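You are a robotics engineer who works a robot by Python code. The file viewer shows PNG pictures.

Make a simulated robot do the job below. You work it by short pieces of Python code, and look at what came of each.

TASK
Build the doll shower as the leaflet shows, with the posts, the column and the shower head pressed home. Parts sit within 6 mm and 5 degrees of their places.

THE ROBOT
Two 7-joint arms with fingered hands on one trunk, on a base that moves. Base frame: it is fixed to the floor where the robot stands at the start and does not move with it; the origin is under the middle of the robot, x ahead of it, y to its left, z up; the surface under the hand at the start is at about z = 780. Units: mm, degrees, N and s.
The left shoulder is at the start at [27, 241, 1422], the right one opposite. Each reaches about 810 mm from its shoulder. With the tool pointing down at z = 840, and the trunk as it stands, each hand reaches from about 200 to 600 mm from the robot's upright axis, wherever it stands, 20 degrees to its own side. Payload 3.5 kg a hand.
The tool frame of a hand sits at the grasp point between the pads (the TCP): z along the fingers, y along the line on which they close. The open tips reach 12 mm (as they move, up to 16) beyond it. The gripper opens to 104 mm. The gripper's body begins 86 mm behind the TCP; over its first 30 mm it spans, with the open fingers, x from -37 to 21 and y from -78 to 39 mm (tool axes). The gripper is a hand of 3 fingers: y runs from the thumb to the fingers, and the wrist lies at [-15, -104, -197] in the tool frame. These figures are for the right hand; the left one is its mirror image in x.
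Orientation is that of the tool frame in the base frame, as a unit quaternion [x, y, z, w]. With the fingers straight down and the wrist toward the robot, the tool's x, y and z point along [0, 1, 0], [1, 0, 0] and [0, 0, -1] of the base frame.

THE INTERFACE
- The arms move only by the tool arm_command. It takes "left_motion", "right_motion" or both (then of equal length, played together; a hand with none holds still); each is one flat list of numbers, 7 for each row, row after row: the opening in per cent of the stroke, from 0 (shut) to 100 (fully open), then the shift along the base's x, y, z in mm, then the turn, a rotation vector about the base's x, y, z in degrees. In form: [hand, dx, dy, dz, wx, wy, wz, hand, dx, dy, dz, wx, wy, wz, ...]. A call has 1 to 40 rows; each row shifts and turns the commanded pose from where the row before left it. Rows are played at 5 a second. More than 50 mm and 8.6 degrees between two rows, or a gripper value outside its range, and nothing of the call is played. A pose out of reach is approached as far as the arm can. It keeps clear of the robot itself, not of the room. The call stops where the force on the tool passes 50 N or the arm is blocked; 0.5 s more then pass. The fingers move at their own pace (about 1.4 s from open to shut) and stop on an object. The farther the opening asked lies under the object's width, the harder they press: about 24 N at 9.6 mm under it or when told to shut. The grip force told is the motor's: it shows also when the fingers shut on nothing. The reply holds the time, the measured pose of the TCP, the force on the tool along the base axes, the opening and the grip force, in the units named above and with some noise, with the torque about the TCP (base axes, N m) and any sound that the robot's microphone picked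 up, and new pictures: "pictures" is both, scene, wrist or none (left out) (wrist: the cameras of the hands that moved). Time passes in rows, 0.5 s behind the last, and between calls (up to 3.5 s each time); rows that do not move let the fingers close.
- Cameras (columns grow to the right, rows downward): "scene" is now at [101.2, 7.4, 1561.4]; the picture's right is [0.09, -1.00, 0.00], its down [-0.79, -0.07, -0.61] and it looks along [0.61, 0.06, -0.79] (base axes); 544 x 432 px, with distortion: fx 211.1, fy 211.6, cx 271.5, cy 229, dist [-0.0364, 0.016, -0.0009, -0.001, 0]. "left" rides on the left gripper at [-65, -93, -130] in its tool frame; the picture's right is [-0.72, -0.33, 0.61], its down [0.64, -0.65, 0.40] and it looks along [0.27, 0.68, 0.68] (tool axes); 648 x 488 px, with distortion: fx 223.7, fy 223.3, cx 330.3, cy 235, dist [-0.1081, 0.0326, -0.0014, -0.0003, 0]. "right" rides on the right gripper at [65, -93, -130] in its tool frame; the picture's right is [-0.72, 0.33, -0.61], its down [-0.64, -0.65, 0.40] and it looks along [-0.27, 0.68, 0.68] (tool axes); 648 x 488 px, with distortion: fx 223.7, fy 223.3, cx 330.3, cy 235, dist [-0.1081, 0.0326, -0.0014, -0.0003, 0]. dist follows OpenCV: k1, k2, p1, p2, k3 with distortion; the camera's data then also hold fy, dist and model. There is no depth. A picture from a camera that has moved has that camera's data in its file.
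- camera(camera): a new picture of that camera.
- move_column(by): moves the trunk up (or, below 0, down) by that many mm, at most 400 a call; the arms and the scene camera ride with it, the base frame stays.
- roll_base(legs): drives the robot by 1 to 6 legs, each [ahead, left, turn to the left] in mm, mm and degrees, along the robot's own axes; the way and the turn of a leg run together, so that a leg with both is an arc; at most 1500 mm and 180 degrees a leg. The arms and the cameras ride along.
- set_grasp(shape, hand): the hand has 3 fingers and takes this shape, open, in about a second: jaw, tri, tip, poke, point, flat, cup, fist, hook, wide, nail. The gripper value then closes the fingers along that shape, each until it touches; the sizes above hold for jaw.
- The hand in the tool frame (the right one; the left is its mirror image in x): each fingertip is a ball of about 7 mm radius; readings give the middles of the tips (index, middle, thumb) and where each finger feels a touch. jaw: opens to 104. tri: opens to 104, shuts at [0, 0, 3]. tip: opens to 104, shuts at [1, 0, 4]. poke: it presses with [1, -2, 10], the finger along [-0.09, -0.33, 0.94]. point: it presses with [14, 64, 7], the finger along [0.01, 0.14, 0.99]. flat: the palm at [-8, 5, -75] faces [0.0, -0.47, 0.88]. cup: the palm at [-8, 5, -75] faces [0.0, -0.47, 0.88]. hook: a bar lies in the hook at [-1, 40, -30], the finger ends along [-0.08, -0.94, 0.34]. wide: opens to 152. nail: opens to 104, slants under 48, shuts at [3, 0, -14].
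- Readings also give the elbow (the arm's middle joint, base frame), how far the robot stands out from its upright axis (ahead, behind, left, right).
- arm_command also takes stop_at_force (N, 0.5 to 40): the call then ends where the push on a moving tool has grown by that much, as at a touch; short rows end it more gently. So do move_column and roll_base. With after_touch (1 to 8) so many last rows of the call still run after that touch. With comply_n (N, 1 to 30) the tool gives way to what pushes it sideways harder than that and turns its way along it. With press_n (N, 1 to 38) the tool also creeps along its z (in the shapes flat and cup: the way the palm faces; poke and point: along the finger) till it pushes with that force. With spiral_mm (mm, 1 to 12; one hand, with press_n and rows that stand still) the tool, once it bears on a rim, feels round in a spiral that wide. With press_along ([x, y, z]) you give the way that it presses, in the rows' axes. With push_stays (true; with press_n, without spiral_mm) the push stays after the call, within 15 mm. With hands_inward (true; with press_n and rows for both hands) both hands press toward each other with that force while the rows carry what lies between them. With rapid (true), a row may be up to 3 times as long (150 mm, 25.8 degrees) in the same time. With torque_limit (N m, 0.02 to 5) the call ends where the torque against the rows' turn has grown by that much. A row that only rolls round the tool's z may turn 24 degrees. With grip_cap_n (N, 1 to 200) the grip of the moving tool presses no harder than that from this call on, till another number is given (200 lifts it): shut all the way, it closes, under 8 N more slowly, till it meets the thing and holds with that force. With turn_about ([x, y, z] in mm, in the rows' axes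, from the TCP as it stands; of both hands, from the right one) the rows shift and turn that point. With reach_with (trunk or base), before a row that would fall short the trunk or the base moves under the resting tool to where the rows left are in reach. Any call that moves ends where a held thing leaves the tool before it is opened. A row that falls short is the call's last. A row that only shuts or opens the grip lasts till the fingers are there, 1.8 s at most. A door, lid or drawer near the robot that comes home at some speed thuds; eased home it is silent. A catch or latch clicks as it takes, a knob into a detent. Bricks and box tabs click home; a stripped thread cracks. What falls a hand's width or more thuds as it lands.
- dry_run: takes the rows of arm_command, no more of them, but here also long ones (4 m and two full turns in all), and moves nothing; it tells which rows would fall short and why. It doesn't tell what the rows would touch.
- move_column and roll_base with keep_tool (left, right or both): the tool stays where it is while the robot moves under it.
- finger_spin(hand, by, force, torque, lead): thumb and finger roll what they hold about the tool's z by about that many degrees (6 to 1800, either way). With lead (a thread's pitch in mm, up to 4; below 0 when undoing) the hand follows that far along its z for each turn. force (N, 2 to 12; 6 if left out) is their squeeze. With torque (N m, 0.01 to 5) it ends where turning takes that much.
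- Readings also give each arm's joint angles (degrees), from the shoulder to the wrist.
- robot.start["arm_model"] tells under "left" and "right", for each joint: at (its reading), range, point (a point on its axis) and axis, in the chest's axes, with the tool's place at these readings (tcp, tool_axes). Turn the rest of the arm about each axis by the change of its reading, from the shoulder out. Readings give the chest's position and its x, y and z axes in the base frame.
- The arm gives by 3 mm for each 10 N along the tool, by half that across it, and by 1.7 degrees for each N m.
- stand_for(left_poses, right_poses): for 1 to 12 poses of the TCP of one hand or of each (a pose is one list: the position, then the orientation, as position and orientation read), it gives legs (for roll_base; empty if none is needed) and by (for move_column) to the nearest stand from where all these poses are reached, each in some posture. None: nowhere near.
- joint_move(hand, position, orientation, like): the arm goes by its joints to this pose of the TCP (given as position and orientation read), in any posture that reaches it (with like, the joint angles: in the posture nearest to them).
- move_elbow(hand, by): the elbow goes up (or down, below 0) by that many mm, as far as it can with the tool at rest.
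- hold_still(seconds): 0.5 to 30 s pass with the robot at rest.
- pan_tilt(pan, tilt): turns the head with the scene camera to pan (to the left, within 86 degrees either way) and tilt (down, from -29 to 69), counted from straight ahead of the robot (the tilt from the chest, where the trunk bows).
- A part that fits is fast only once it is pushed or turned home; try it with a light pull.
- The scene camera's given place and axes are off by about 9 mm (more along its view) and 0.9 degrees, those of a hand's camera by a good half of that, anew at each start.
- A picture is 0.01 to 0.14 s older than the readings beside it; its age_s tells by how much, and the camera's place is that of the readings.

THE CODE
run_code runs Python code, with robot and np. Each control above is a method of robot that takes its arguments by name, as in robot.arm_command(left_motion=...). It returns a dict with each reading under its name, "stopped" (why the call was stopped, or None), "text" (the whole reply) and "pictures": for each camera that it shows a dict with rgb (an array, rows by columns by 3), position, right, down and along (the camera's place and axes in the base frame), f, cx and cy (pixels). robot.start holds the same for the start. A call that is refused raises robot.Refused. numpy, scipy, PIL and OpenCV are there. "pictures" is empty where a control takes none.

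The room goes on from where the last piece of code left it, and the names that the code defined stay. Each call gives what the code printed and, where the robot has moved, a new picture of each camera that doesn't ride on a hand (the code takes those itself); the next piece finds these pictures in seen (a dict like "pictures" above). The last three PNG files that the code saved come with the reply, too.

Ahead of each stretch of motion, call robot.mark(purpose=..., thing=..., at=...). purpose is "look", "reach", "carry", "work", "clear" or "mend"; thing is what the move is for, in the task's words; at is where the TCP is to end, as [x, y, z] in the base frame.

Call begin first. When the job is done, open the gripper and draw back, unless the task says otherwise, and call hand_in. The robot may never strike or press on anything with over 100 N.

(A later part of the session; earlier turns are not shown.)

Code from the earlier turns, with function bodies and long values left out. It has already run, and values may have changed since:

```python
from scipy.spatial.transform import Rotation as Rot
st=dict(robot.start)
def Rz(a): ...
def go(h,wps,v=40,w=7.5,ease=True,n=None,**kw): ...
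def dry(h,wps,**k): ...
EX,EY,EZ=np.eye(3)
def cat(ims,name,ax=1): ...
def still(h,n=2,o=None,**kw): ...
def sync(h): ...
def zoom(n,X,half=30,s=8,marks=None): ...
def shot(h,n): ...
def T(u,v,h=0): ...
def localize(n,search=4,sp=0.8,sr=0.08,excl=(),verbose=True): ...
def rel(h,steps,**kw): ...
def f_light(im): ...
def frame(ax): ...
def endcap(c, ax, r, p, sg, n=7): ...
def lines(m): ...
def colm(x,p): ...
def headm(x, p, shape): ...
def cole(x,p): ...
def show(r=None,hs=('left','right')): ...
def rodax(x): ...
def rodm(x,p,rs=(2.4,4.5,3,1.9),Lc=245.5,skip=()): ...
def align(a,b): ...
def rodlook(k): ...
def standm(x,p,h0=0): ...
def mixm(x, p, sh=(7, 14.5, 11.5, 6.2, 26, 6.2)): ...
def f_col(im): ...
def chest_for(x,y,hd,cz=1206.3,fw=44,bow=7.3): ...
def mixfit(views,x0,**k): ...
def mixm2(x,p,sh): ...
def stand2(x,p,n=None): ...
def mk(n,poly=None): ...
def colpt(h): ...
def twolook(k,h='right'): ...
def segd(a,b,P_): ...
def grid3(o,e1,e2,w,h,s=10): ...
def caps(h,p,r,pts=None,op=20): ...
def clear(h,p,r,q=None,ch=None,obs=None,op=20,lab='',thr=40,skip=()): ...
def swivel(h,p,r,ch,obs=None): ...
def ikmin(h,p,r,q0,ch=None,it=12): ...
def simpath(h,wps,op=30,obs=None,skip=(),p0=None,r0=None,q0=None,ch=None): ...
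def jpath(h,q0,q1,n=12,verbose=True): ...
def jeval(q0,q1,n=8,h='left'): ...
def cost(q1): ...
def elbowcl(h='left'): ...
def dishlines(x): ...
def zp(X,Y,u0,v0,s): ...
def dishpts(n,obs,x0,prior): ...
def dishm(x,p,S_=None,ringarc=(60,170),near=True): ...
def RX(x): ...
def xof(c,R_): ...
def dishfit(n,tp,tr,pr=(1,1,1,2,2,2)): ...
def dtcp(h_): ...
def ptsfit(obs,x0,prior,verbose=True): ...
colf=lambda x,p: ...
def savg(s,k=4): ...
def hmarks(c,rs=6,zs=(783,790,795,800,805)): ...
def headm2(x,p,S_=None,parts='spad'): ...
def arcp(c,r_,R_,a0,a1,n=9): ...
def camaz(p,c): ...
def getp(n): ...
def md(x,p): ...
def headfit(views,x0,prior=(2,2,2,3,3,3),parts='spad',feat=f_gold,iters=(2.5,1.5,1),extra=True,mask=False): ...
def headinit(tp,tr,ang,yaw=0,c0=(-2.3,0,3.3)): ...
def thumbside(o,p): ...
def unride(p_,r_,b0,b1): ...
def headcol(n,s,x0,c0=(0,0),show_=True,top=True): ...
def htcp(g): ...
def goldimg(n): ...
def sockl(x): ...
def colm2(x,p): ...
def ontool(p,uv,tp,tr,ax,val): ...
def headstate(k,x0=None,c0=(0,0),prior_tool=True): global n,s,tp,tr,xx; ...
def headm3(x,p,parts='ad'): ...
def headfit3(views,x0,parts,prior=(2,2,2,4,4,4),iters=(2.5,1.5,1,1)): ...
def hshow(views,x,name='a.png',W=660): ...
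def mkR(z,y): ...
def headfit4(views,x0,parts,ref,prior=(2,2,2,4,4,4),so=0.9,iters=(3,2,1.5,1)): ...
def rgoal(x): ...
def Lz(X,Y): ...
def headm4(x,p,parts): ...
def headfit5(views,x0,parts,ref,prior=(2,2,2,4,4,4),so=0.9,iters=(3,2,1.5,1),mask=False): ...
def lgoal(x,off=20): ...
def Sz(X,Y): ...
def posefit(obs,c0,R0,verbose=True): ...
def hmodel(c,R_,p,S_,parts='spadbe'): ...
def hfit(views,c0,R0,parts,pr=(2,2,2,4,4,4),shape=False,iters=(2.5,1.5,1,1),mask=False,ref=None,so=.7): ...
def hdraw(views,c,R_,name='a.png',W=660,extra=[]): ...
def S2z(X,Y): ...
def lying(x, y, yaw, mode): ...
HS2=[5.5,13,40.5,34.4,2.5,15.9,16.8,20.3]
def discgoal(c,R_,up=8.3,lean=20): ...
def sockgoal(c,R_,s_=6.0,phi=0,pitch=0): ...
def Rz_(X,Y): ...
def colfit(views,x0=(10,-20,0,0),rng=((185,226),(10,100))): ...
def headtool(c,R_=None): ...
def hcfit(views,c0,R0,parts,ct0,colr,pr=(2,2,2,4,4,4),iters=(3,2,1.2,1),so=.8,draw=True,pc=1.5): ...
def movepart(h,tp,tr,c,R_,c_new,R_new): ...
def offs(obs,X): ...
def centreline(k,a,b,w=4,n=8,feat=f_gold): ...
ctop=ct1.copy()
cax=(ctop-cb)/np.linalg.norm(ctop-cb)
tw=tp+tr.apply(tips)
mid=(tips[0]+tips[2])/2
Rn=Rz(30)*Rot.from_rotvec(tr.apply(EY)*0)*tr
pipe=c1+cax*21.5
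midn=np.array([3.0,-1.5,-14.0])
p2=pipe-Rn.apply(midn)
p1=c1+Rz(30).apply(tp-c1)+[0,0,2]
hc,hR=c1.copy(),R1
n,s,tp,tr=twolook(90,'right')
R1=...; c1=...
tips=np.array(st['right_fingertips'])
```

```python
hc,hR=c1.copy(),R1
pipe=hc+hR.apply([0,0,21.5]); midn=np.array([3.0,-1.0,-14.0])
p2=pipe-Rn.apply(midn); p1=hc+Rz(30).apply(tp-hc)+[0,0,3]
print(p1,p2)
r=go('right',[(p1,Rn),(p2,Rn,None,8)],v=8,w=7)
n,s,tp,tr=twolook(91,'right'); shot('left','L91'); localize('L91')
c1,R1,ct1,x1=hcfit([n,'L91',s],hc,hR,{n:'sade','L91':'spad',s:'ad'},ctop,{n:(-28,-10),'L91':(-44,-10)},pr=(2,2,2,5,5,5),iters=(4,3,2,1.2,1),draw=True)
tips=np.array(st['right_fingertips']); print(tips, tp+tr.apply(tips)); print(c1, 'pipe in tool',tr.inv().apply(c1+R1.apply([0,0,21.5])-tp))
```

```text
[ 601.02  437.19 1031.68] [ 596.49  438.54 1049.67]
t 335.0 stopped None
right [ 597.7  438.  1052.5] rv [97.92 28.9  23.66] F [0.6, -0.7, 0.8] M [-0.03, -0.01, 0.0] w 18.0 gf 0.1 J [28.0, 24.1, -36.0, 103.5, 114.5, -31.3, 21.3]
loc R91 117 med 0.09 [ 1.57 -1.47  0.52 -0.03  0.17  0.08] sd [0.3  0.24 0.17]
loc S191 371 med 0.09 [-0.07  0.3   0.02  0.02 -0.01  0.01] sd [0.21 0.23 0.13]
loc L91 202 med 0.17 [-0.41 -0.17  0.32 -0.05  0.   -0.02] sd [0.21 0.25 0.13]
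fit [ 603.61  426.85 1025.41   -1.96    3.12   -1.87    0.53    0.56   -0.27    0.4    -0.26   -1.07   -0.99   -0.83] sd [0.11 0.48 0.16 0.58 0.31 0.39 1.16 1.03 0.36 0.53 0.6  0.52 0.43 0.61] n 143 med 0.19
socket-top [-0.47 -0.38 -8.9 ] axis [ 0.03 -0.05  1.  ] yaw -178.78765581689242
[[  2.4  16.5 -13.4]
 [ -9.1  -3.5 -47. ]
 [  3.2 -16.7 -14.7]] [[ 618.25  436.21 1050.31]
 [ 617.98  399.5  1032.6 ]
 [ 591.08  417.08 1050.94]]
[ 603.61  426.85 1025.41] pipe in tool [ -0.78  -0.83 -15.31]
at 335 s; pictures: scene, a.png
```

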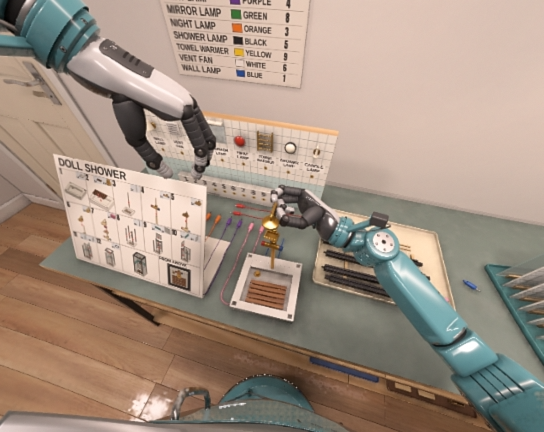

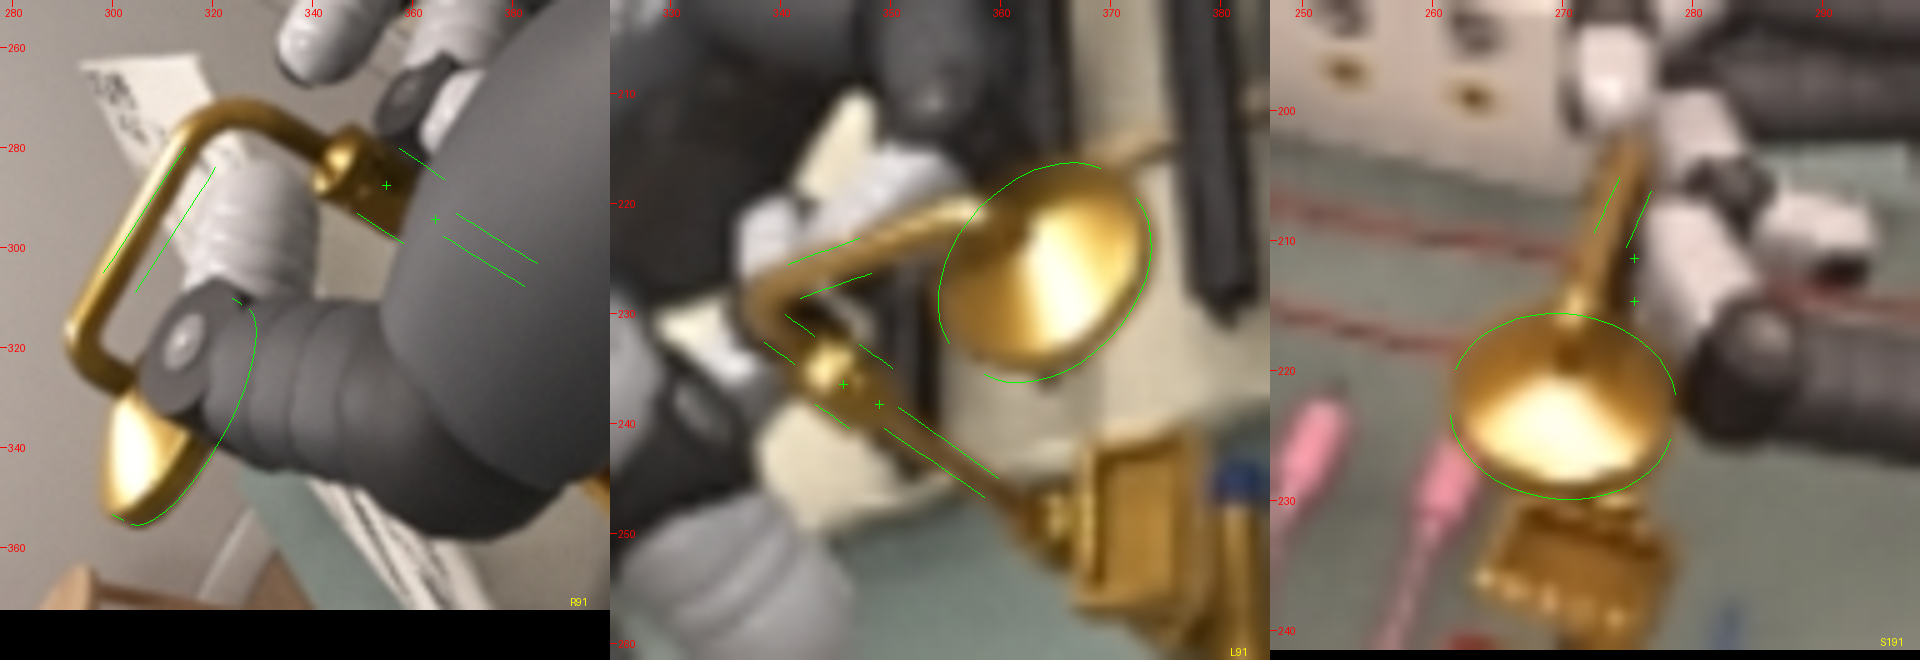

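```python
HS2=np.array(HS2,float); print(HS2)
x=hfit(['R90','L90','S190'],hc,hR,{'R90':'spadeb','L90':'spad','S190':'ad'},shape=True,iters=(2.5,1.5,1,1))
print(x[0],x[1].apply(EZ),np.degrees(np.arctan2(*x[1].apply(EX)[1::-1])))
HS3=x[2][-8:]; print(HS3)
HS2_old=HS2.copy(); HS2=HS3.copy()
c1,R1,ct1,x1=hcfit([n,'L91',s],x[0],x[1],{n:'pa','L91':'spad',s:'ad'},ctop,{'L91':(-44,-10)},pr=(1,1,.5,3,3,3),iters=(2,1.5,1.2,1),draw=False)
hdraw([n,'L91',s],c1,R1); print(c1,'pipe in tool',tr.inv().apply(c1+R1.apply([0,0,21.5])-tp))
```

```text
[ 5.5 13.  40.5 34.4  2.5 15.9 16.8 20.3]
fit [ 604.18  428.98 1029.     -1.35   -0.18    0.63   -1.51   -0.5    -0.33   -0.89   -0.64   -0.75    5.24   13.     40.08   33.39    2.     15.55   15.6
   18.67] sd [0.24 0.4  0.16 0.41 0.26 0.29 0.36 0.53 0.51 0.45 0.4  0.55 0.07 0.01 0.16 0.19 0.04 0.07 0.3  0.39] n 184 med 0.14
[ 604.18  428.98 1029.  ] [-0.02 -0.06  1.  ] -176.24725176720497
[ 5.24 13.   40.08 33.39  2.   15.55 15.6  18.67]
fit [ 602.91  428.   1029.47    0.72    1.2    -0.9     0.53    0.51   -0.21    0.56   -1.06   -0.92   -1.63   -0.73] sd [0.21 0.54 0.17 0.58 0.48 0.41 1.17 1.05 0.38 0.56 0.6  0.52 0.5  0.6 ] n 141 med 0.19
socket-top [-1.17  0.81 -4.84] axis [-0.   -0.07  1.  ] yaw -177.15947547491467
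[ 602.91  428.   1029.47] pipe in tool [  2.93  -1.71 -13.22]
at 335 s; pictures: a.png
```

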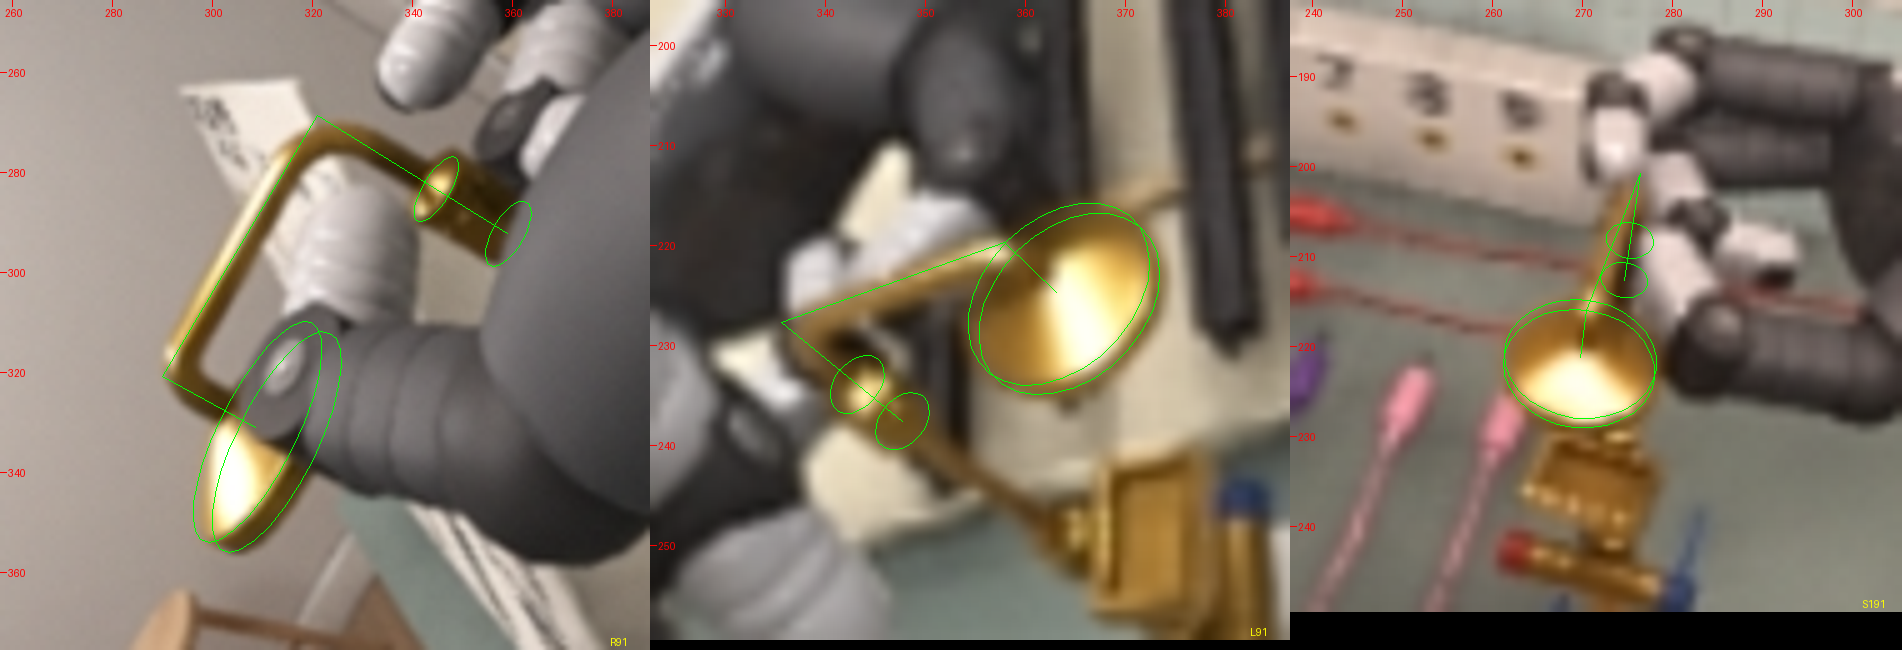

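```python
hc,hR=c1.copy(),R1
r=still('right',2,o=0,grip_cap_n=10)
n,s,tp,tr=twolook(92,'right'); shot('left','L92'); localize('L92')
c1,R1,ct1,x1=hcfit([n,'L92',s],hc,hR,{n:'spa','L92':'spad',s:'ad'},ctop,{'L92':(-44,-10)},pr=(2,2,.5,3,3,3),iters=(3,2,1.5,1.2,1),draw=False)
hdraw([n,'L92',s],c1,R1); print(c1,'pipe in tool',tr.inv().apply(c1+R1.apply([0,0,21.5])-tp), c1+R1.apply([0,0,21.5]))
```

```text
t 336.9 stopped None
right [ 597.8  437.9 1052.3] rv [97.92 28.9  23.66] F [-0.3, 0.4, 0.2] M [-0.03, -0.02, 0.0] w 0.1 gf 9.8 J [28.0, 24.1, -36.0, 103.4, 114.5, -31.3, 21.3]
  touch right [[3.8, 0.0, -12.1], None, [4.7, -5.5, -12.3]] tips [[4.7, 4.1, -13.2], [-9.1, -4.0, -54.2], [2.8, -9.5, -15.5]]
loc R92 117 med 0.09 [ 1.55 -1.63  0.48 -0.03  0.17  0.07] sd [0.3  0.24 0.17]
loc S192 374 med 0.09 [-0.04  0.29 -0.    0.03 -0.01  0.01] sd [0.21 0.23 0.13]
loc L92 201 med 0.19 [-0.43 -0.2   0.33 -0.05 -0.   -0.03] sd [0.21 0.24 0.13]
fit [ 602.52  427.46 1029.69   -4.69   -2.37    1.87    0.38    0.31    0.16   -0.38   -0.72   -0.82   -0.05   -0.42] sd [0.1  0.59 0.18 0.59 0.5  0.39 1.17 1.06 0.42 0.57 0.6  0.53 0.52 0.62] n 150 med 0.2
socket-top [-1.4   0.48 -4.62] axis [-0.04  0.01  1.  ] yaw -175.1759993494214
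[ 602.52  427.46 1029.69] pipe in tool [  2.84  -2.23 -11.37] [ 601.64  427.64 1051.17]
at 337 s; pictures: scene, a.png
```

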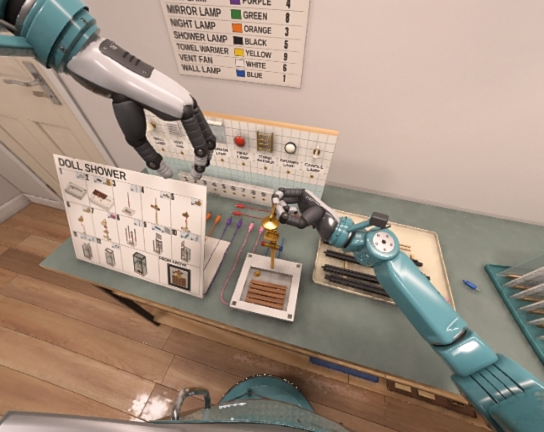

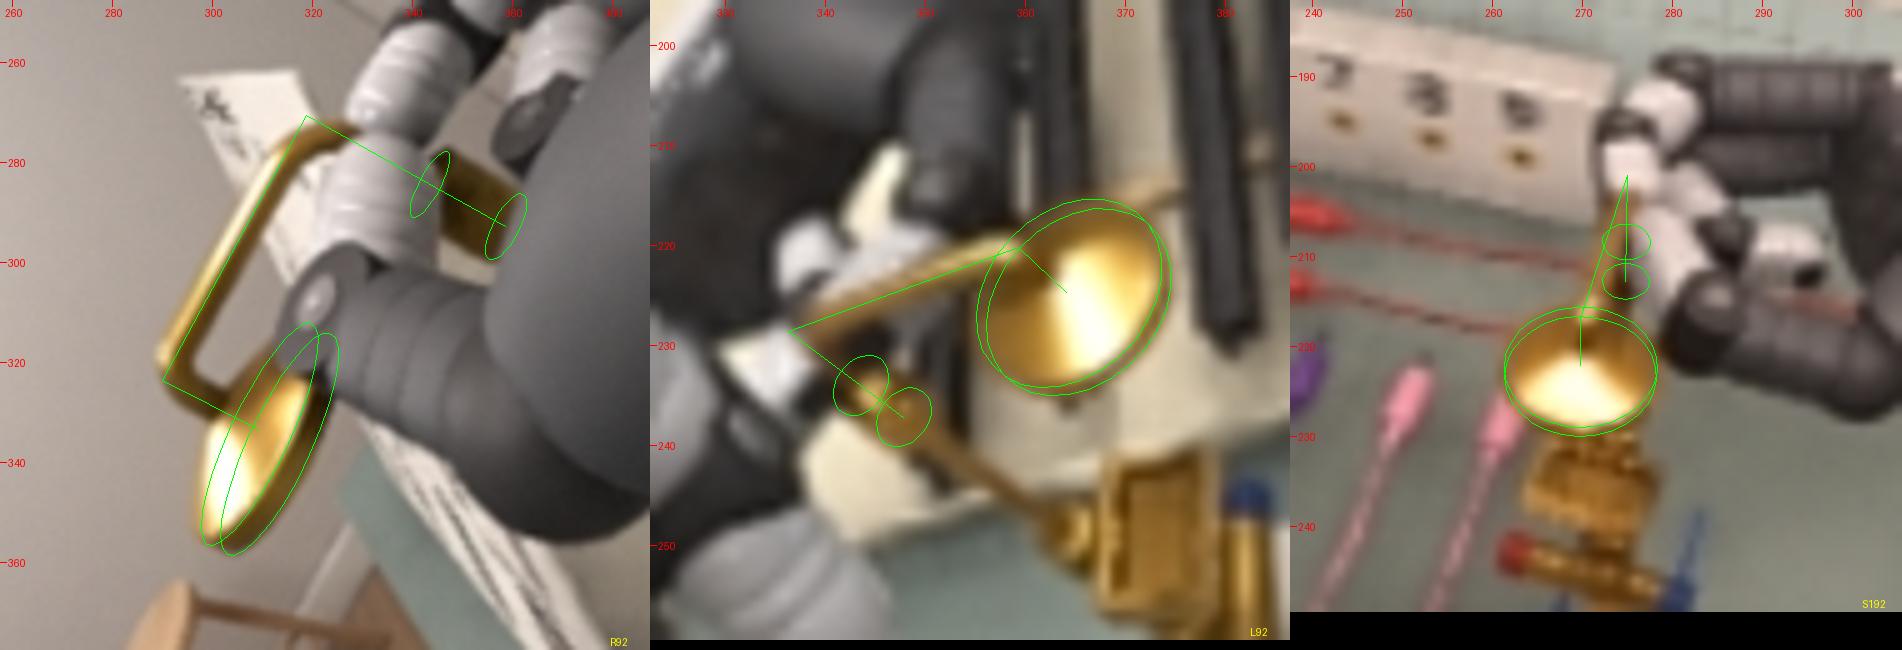

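```python
hc,hR=c1.copy(),R1
robot.mark(purpose='work',thing='shower head',at=list(map(float,tp-[0,0,8])))
r=rel('right',[(0.6,0.6,-0.5,0,0,0.7),(0.6,0.6,-0.5,0,0,0.7)]+[(0,0,-1.0)]*8,stop_at_force=15)
print(r.get('heard'))
n,s,tp,tr=twolook(93,'right'); shot('left','L93'); localize('L93')
c1,R1,ct1,x1=hcfit([n,'L93',s],hc+[1,1,-3],hR,{n:'spa','L93':'spad',s:'ad'},ctop,{'L93':(-44,-14)},pr=(2,2,3,3,3,3),iters=(4,3,2,1.5,1.2,1),draw=False)
hdraw([n,'L93',s],c1,R1); print(c1,'pipe in tool',tr.inv().apply(c1+R1.apply([0,0,21.5])-tp), c1+R1.apply([0,0,21.5]))
```

```text
t 339.3 stopped None
right [ 598.4  438.9 1046.8] rv [97.94 29.59 24.44] F [-0.8, -0.4, 8.0] M [-0.07, -0.07, -0.01] w 0.1 gf 10.3 J [28.0, 22.8, -35.3, 101.2, 115.9, -33.7, 18.9]
  !! heard: snap
  touch right [[3.2, 0.5, -10.7], None, [5.1, -5.5, -10.9]] tips [[4.7, 4.1, -13.2], [-8.2, -3.0, -59.0], [4.0, -10.1, -15.1]]
snap
loc R93 117 med 0.08 [ 1.22  0.36  0.48 -0.05  0.07  0.06] sd [0.29 0.23 0.16]
loc S193 372 med 0.09 [-0.07  0.27 -0.03  0.02 -0.    0.01] sd [0.21 0.23 0.13]
loc L93 202 med 0.18 [-0.4  -0.16  0.29 -0.03  0.   -0.01] sd [0.21 0.25 0.13]
fit [ 602.61  428.02 1026.09   -2.64    1.41    1.2     0.72    0.93    0.24    0.08   -0.12   -0.76    0.18   -0.41] sd [0.09 0.58 0.18 0.55 0.5  0.35 1.18 1.06 0.42 0.57 0.61 0.53 0.53 0.61] n 146 med 0.13
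socket-top [-1.66  0.42 -8.22] axis [-0.02  0.05  1.  ] yaw -173.91035340053222
[ 602.61  428.02 1026.09] pipe in tool [  4.81  -2.86 -10.44] [ 602.24  429.18 1047.56]
at 339 s; pictures: scene, a.png
```

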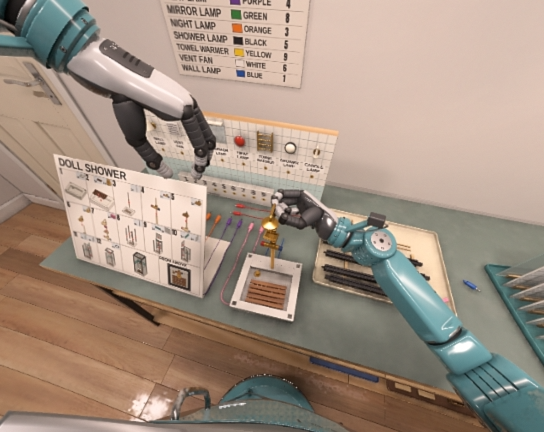

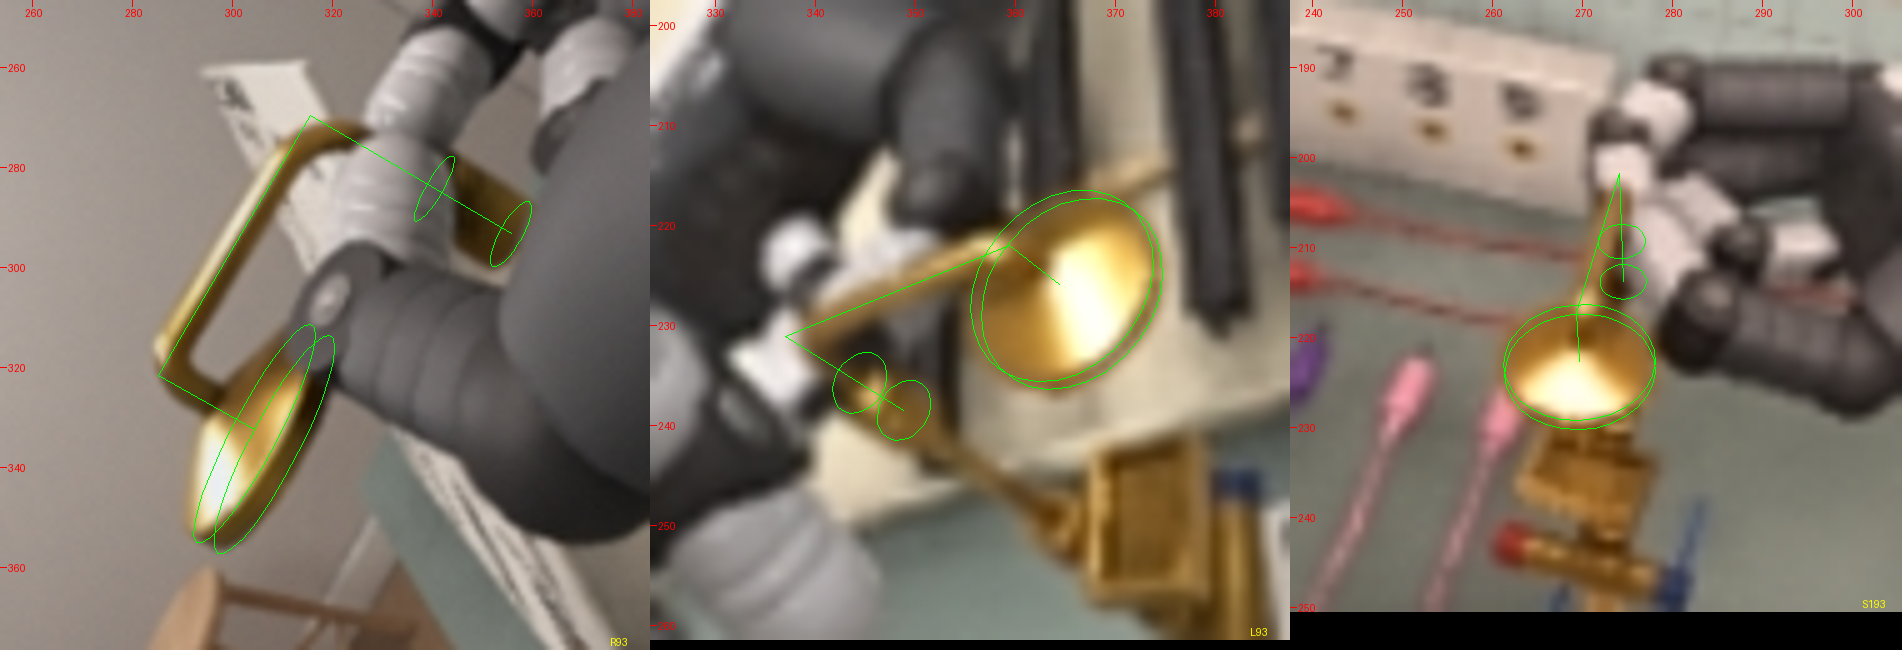

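```python
hc,hR=c1.copy(),R1
r=rel('right',[(0,0,1.5),(0,0,1.5),(0,0,0),(0,0,0)]); print(r.get('right_mean force'))
r=rel('right',[(0,0,0.7)]*5,stop_at_force=3.5); print(r.get('heard'))
n,s,tp,tr=twolook(94,'right'); shot('left','L94'); localize('L94')
c1,R1,ct1,x1=hcfit([n,'L94',s],hc,hR,{n:'spa','L94':'spad',s:'ad'},ctop,{'L94':(-44,-14)},pr=(2,2,3,3,3,3),iters=(4,3,2,1.5,1.2,1),draw=False)
hdraw([n,'L94',s],c1,R1); print(c1,tp)
```

```text
t 340.2 stopped None
right [ 598.3  438.9 1047.3] rv [97.71 29.58 24.43] F [0.1, -0.4, 1.6] M [-0.03, -0.05, -0.02] w 0.1 gf 10.0 J [28.1, 23.0, -35.5, 101.5, 115.6, -33.5, 19.5]
  touch right [[3.0, -0.1, -11.2], None, [5.0, -5.5, -11.0]] tips [[4.7, 4.1, -13.2], [-8.2, -3.0, -59.0], [2.9, -9.1, -15.6]]
[0.16, -0.26, 1.85]
t 342.1 stopped None
right [ 597.7  438.1 1049.8] rv [97.94 29.78 24.25] F [-0.1, 0.1, -0.2] M [0.07, 0.03, 0.03] w 0.1 gf 10.0 J [28.2, 23.3, -35.6, 102.2, 115.3, -33.1, 20.3]
  touch right [[3.5, 0.4, -11.6], None, [4.2, -4.0, -9.7]] tips [[4.7, 4.1, -13.2], [-8.2, -3.0, -59.0], [2.0, -9.4, -14.9]]
None
loc R94 118 med 0.08 [ 0.93 -0.65 -0.01  0.    0.08  0.04] sd [0.26 0.23 0.14]
loc S194 372 med 0.09 [-0.08  0.23  0.01  0.02 -0.01  0.01] sd [0.21 0.23 0.13]
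loc L94 201 med 0.18 [-0.38 -0.21  0.38 -0.06 -0.01 -0.02] sd [0.21 0.24 0.13]
fit [ 602.32  427.87 1027.19   -0.61   -0.04    0.94    0.59    0.52    0.31   -0.05   -0.41   -0.74   -0.25   -0.49] sd [0.1  0.58 0.19 0.53 0.5  0.35 1.18 1.06 0.42 0.58 0.6  0.53 0.53 0.62] n 142 med 0.14
socket-top [-1.81  0.68 -7.12] axis [-0.02  0.06  1.  ] yaw -172.96821004803968
[ 602.32  427.87 1027.19] [ 597.87  439.4  1048.33]
at 342 s; pictures: scene, a.png
```

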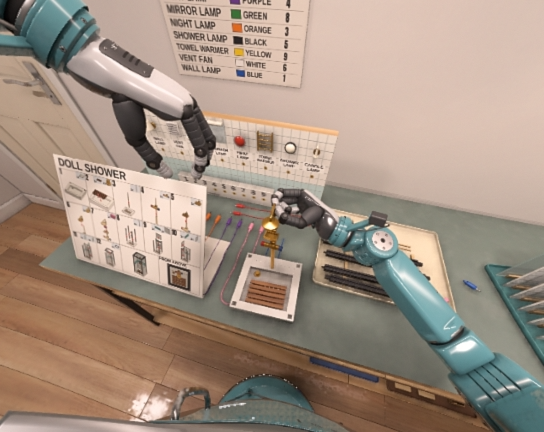

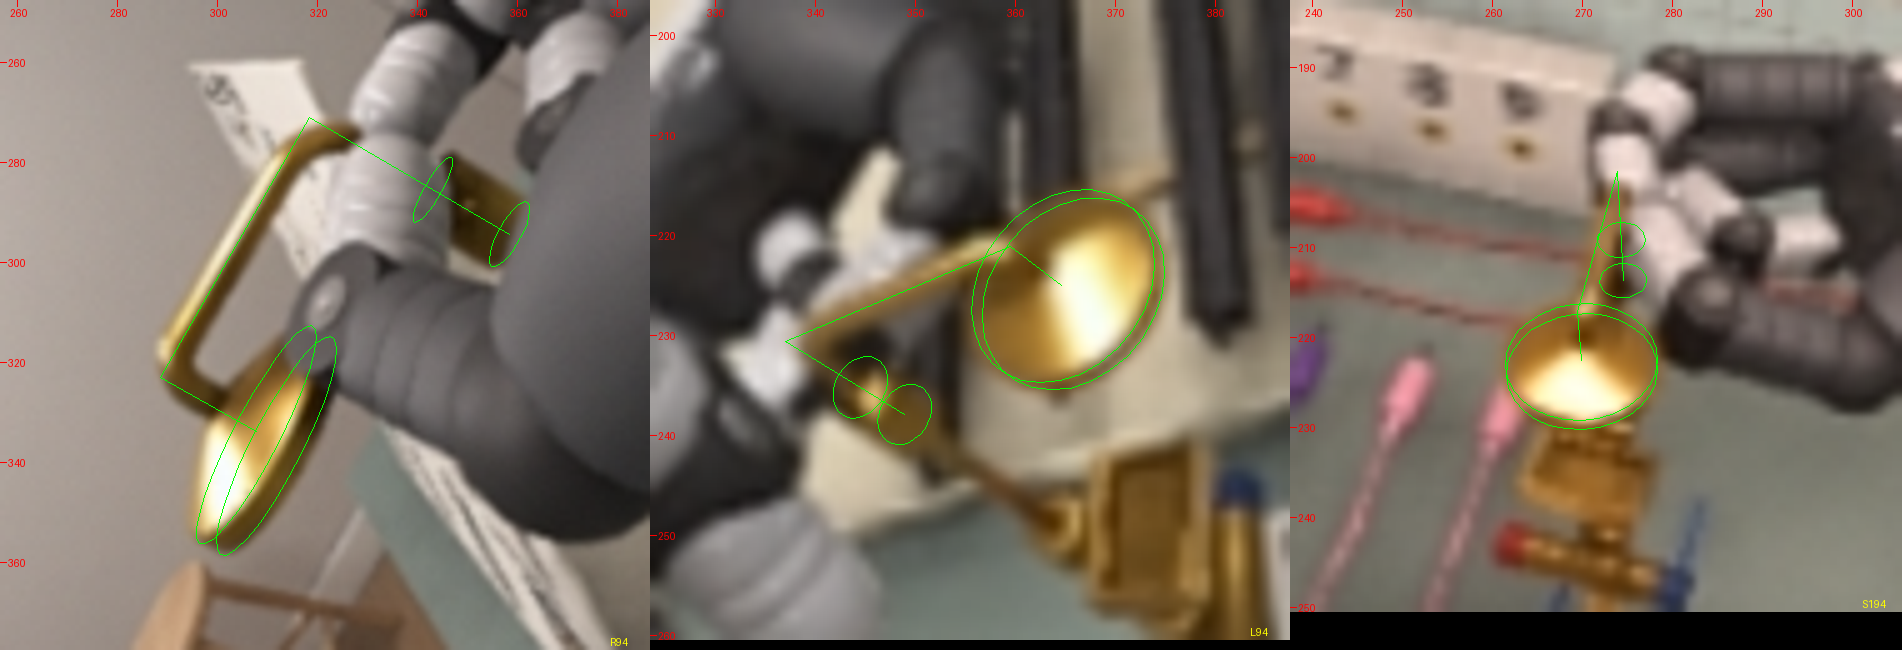

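```python
r=rel('right',[(0,0,0.7)]*4+[(0,0,0)]*2,stop_at_force=3.2); print(r.get('heard'),r.get('right_mean force'))
n,s,tp,tr=twolook(95,'right'); shot('left','L95'); localize('L95')
c1,R1,ct1,x1=hcfit([n,'L95',s],c1,R1,{n:'spa','L95':'spad',s:'ad'},ctop,{'L95':(-44,-14)},pr=(2,2,3,3,3,3),iters=(4,3,2,1.5,1.2,1),draw=False)
print(c1,tp)
cat([zoom(k,T(45,0,185),half=45,s=7) for k in ['L93','L94','L95']],'a.png')
```

```text
t 343.5 stopped None
right [ 597.7  440.  1051.2] rv [97.94 29.78 24.25] F [0.0, -0.2, 0.1] M [0.05, 0.01, -0.02] w 0.1 gf 10.4 J [28.6, 23.4, -35.7, 102.3, 115.1, -32.9, 20.9]
  touch right [[3.0, -0.5, -10.8], None, [5.0, -3.9, -9.7]] tips [[3.9, 4.2, -13.1], [-8.2, -3.0, -59.0], [2.0, -9.4, -14.9]]
None [-0.12, -0.21, -0.34]
loc R95 114 med 0.08 [ 0.98 -0.37  0.92 -0.07  0.18  0.15] sd [0.3  0.24 0.17]
loc S195 371 med 0.09 [ 0.02  0.23 -0.03  0.02 -0.01  0.01] sd [0.21 0.23 0.13]
loc L95 199 med 0.18 [-0.33 -0.24  0.36 -0.05 -0.01 -0.02] sd [0.21 0.24 0.13]
fit [ 602.67  428.85 1027.48    1.55    0.49    1.69    1.07    1.23    0.75   -0.36    0.02   -0.31    0.81    0.32] sd [0.09 0.6  0.18 0.62 0.51 0.38 1.19 1.06 0.41 0.57 0.61 0.54 0.53 0.63] n 149 med 0.17
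socket-top [-1.95  0.95 -6.83] axis [-0.01  0.04  1.  ] yaw -171.29459060182907
[ 602.67  428.85 1027.48] [ 598.21  440.03 1050.76]
at 344 s; pictures: scene, a.png
```

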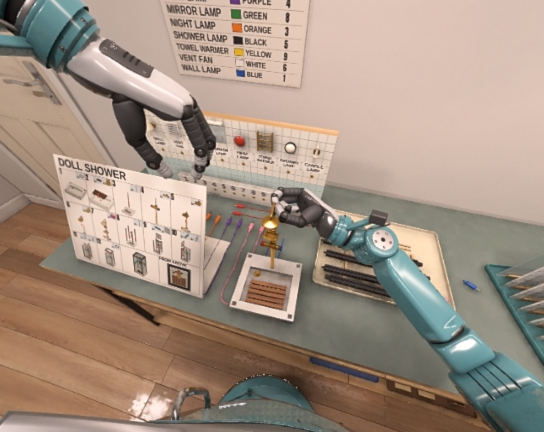

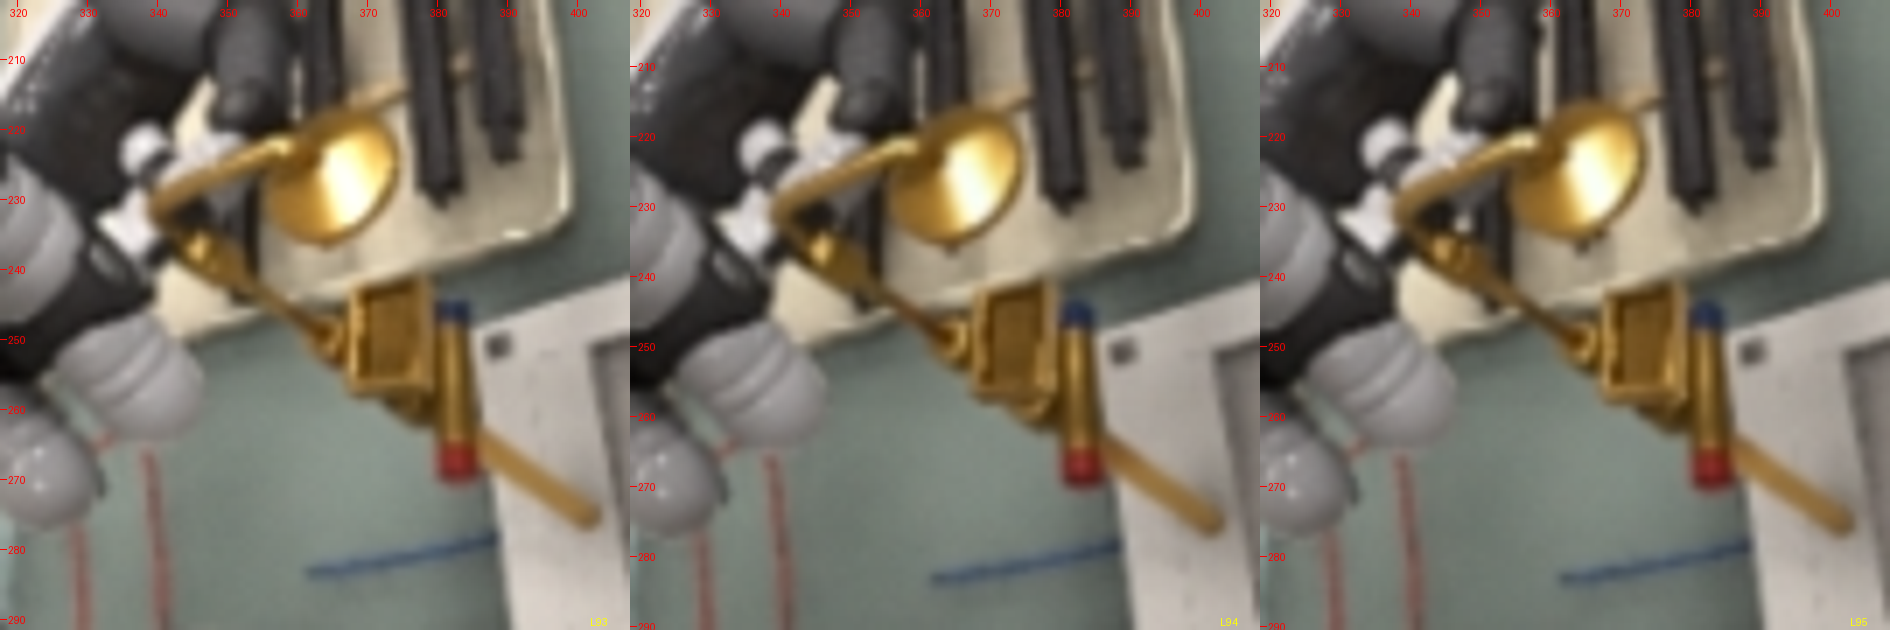

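```python
hc,hR=c1.copy(),R1
sock=hc+hR.apply([0,0,7.5]); print(tr.inv().apply(sock-tp))
p3=sock-tr.apply([3.0,-1.5,-14.3]); print(p3-tp)
robot.mark(purpose='reach',thing='shower head',at=list(map(float,p3)))
r=still('right',1,o=18)
st['right_position']=tp
r=go('right',[(p3,None)],v=6)
n,s,tp,tr=twolook(96,'right'); shot('left','L96'); localize('L96')
c1,R1,ct1,x1=hcfit([n,'L96',s],hc,hR,{n:'spa','L96':'spad',s:'ad'},ctop,{'L96':(-44,-14)},pr=(2,2,2,3,3,3),iters=(3,2,1.5,1.2,1),draw=False)
hdraw([n,'L96',s],c1,R1); print(c1,'socket in tool',tr.inv().apply(c1+R1.apply([0,0,7.5])-tp))
```

```text
[-13.27  -2.36 -14.34]
[ -2.48   2.09 -15.96]
t 345.4 stopped None
right [ 597.4  440.  1051.1] rv [97.83 29.68 24.34] F [-0.2, 0.2, -0.3] M [0.0, -0.02, 0.01] w 18.3 gf 0.0 J [28.6, 23.5, -35.8, 102.3, 115.0, -32.9, 20.9]
t 346.5 stopped None
right [ 594.4  441.  1034.9] rv [97.83 29.68 24.34] F [-0.1, 0.1, -0.4] M [-0.01, 0.01, -0.01] w 18.3 gf 0.0 J [26.6, 21.9, -34.9, 100.5, 115.9, -34.4, 17.2]
loc R96 122 med 0.08 [ 0.2  -0.39 -0.11 -0.13  0.05  0.11] sd [0.21 0.23 0.1 ]
loc S196 374 med 0.09 [-0.02  0.25  0.02  0.03 -0.01  0.01] sd [0.21 0.22 0.12]
loc L96 202 med 0.19 [-0.42 -0.17  0.28 -0.03 -0.01 -0.02] sd [0.21 0.24 0.13]
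fit [ 601.78  429.65 1027.92    0.81    0.38    0.42    1.35    1.67    0.45   -0.13   -0.11   -0.27    0.57    0.17] sd [0.11 0.63 0.13 0.63 0.37 0.46 1.19 1.05 0.38 0.57 0.59 0.51 0.55 0.61] n 154 med 0.2
socket-top [-3.12  1.31 -6.39] axis [-0.01  0.02  1.  ] yaw -170.8747667842333
[ 601.78  429.65 1027.92] socket in tool [  3.35  -0.91 -13.22]
at 347 s; pictures: scene, a.png
```

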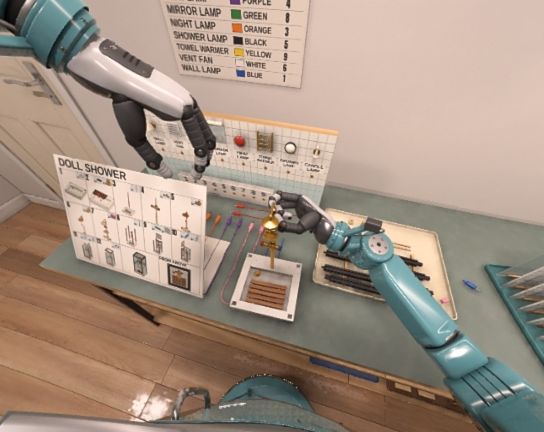

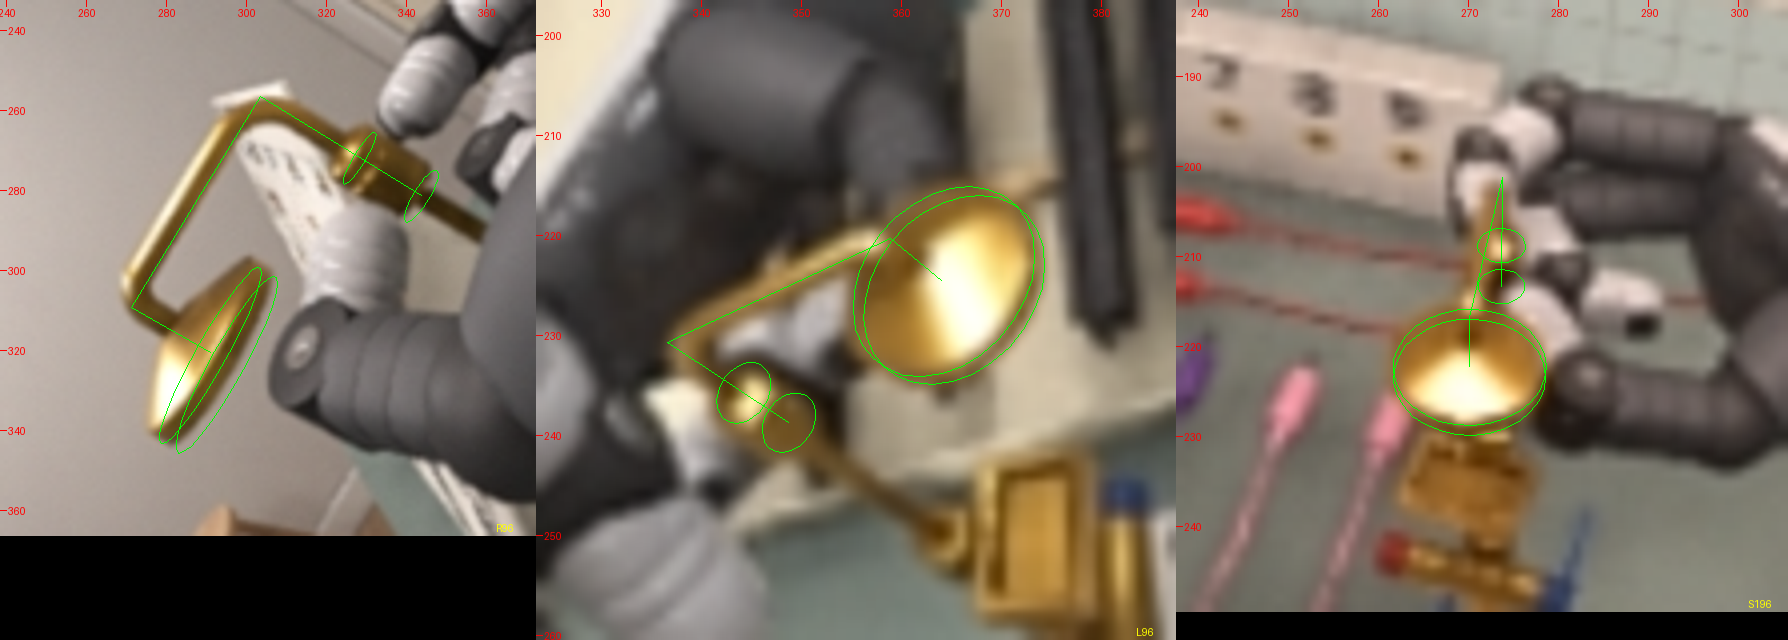

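```python
for k in (90,96):
    vs=['R%d'%k,'L%d'%k,'S%d'%(k+100)]
    a=hcfit(vs,c1+[0,0,1],R1,{vs[0]:'spadeb',vs[1]:'spad',vs[2]:'ad'},ctop,{vs[0]:(-24,-11),vs[1]:(-44,-14)},pr=(2,2,2,5,5,5),iters=(4,3,2,1.5,1.2,1),draw=(k==96),pc=4)
    print(k,a[0],a[2], 'disc',a[0]+a[1].apply([40,0,17]))
    if k==96: c1,R1,ct1=a[:3]
cat([zoom(k,T(45,0,195),half=34,s=7) for k in ['L90','L93','L95','L96']],'b.png')
```

```text
fit [ 604.17  428.96 1029.      4.69   -0.83   -5.2     1.67    2.22   -1.53   -0.43   -0.25   -0.93   -0.64   -0.72] sd [0.14 0.22 0.07 0.29 0.14 0.23 0.21 0.33 0.38 0.42 0.55 0.5  0.31 0.6 ] n 206 med 0.14
socket-top [-1.04  0.06 -5.31] axis [-0.02 -0.06  1.  ] yaw -176.13830981606674
90 [ 604.17  428.96 1029.  ] [ 605.21  428.9  1034.31] disc [ 563.91  425.27 1044.95]
fit [ 601.87  431.57 1029.56    1.17    0.5     0.31   -2.23    6.19   -0.56   -0.56   -0.71   -1.09   -0.83   -0.91] sd [0.08 0.3  0.08 0.34 0.2  0.34 0.09 0.4  0.36 0.43 0.56 0.51 0.34 0.6 ] n 204 med 0.17
socket-top [ 0.56 -1.29 -4.75] axis [0. 0. 1.] yaw -170.56795485746392
96 [ 601.87  431.57 1029.56] [ 601.31  432.86 1034.31] disc [ 562.47  425.05 1046.7 ]
at 347 s; pictures: a.png, b.png
```

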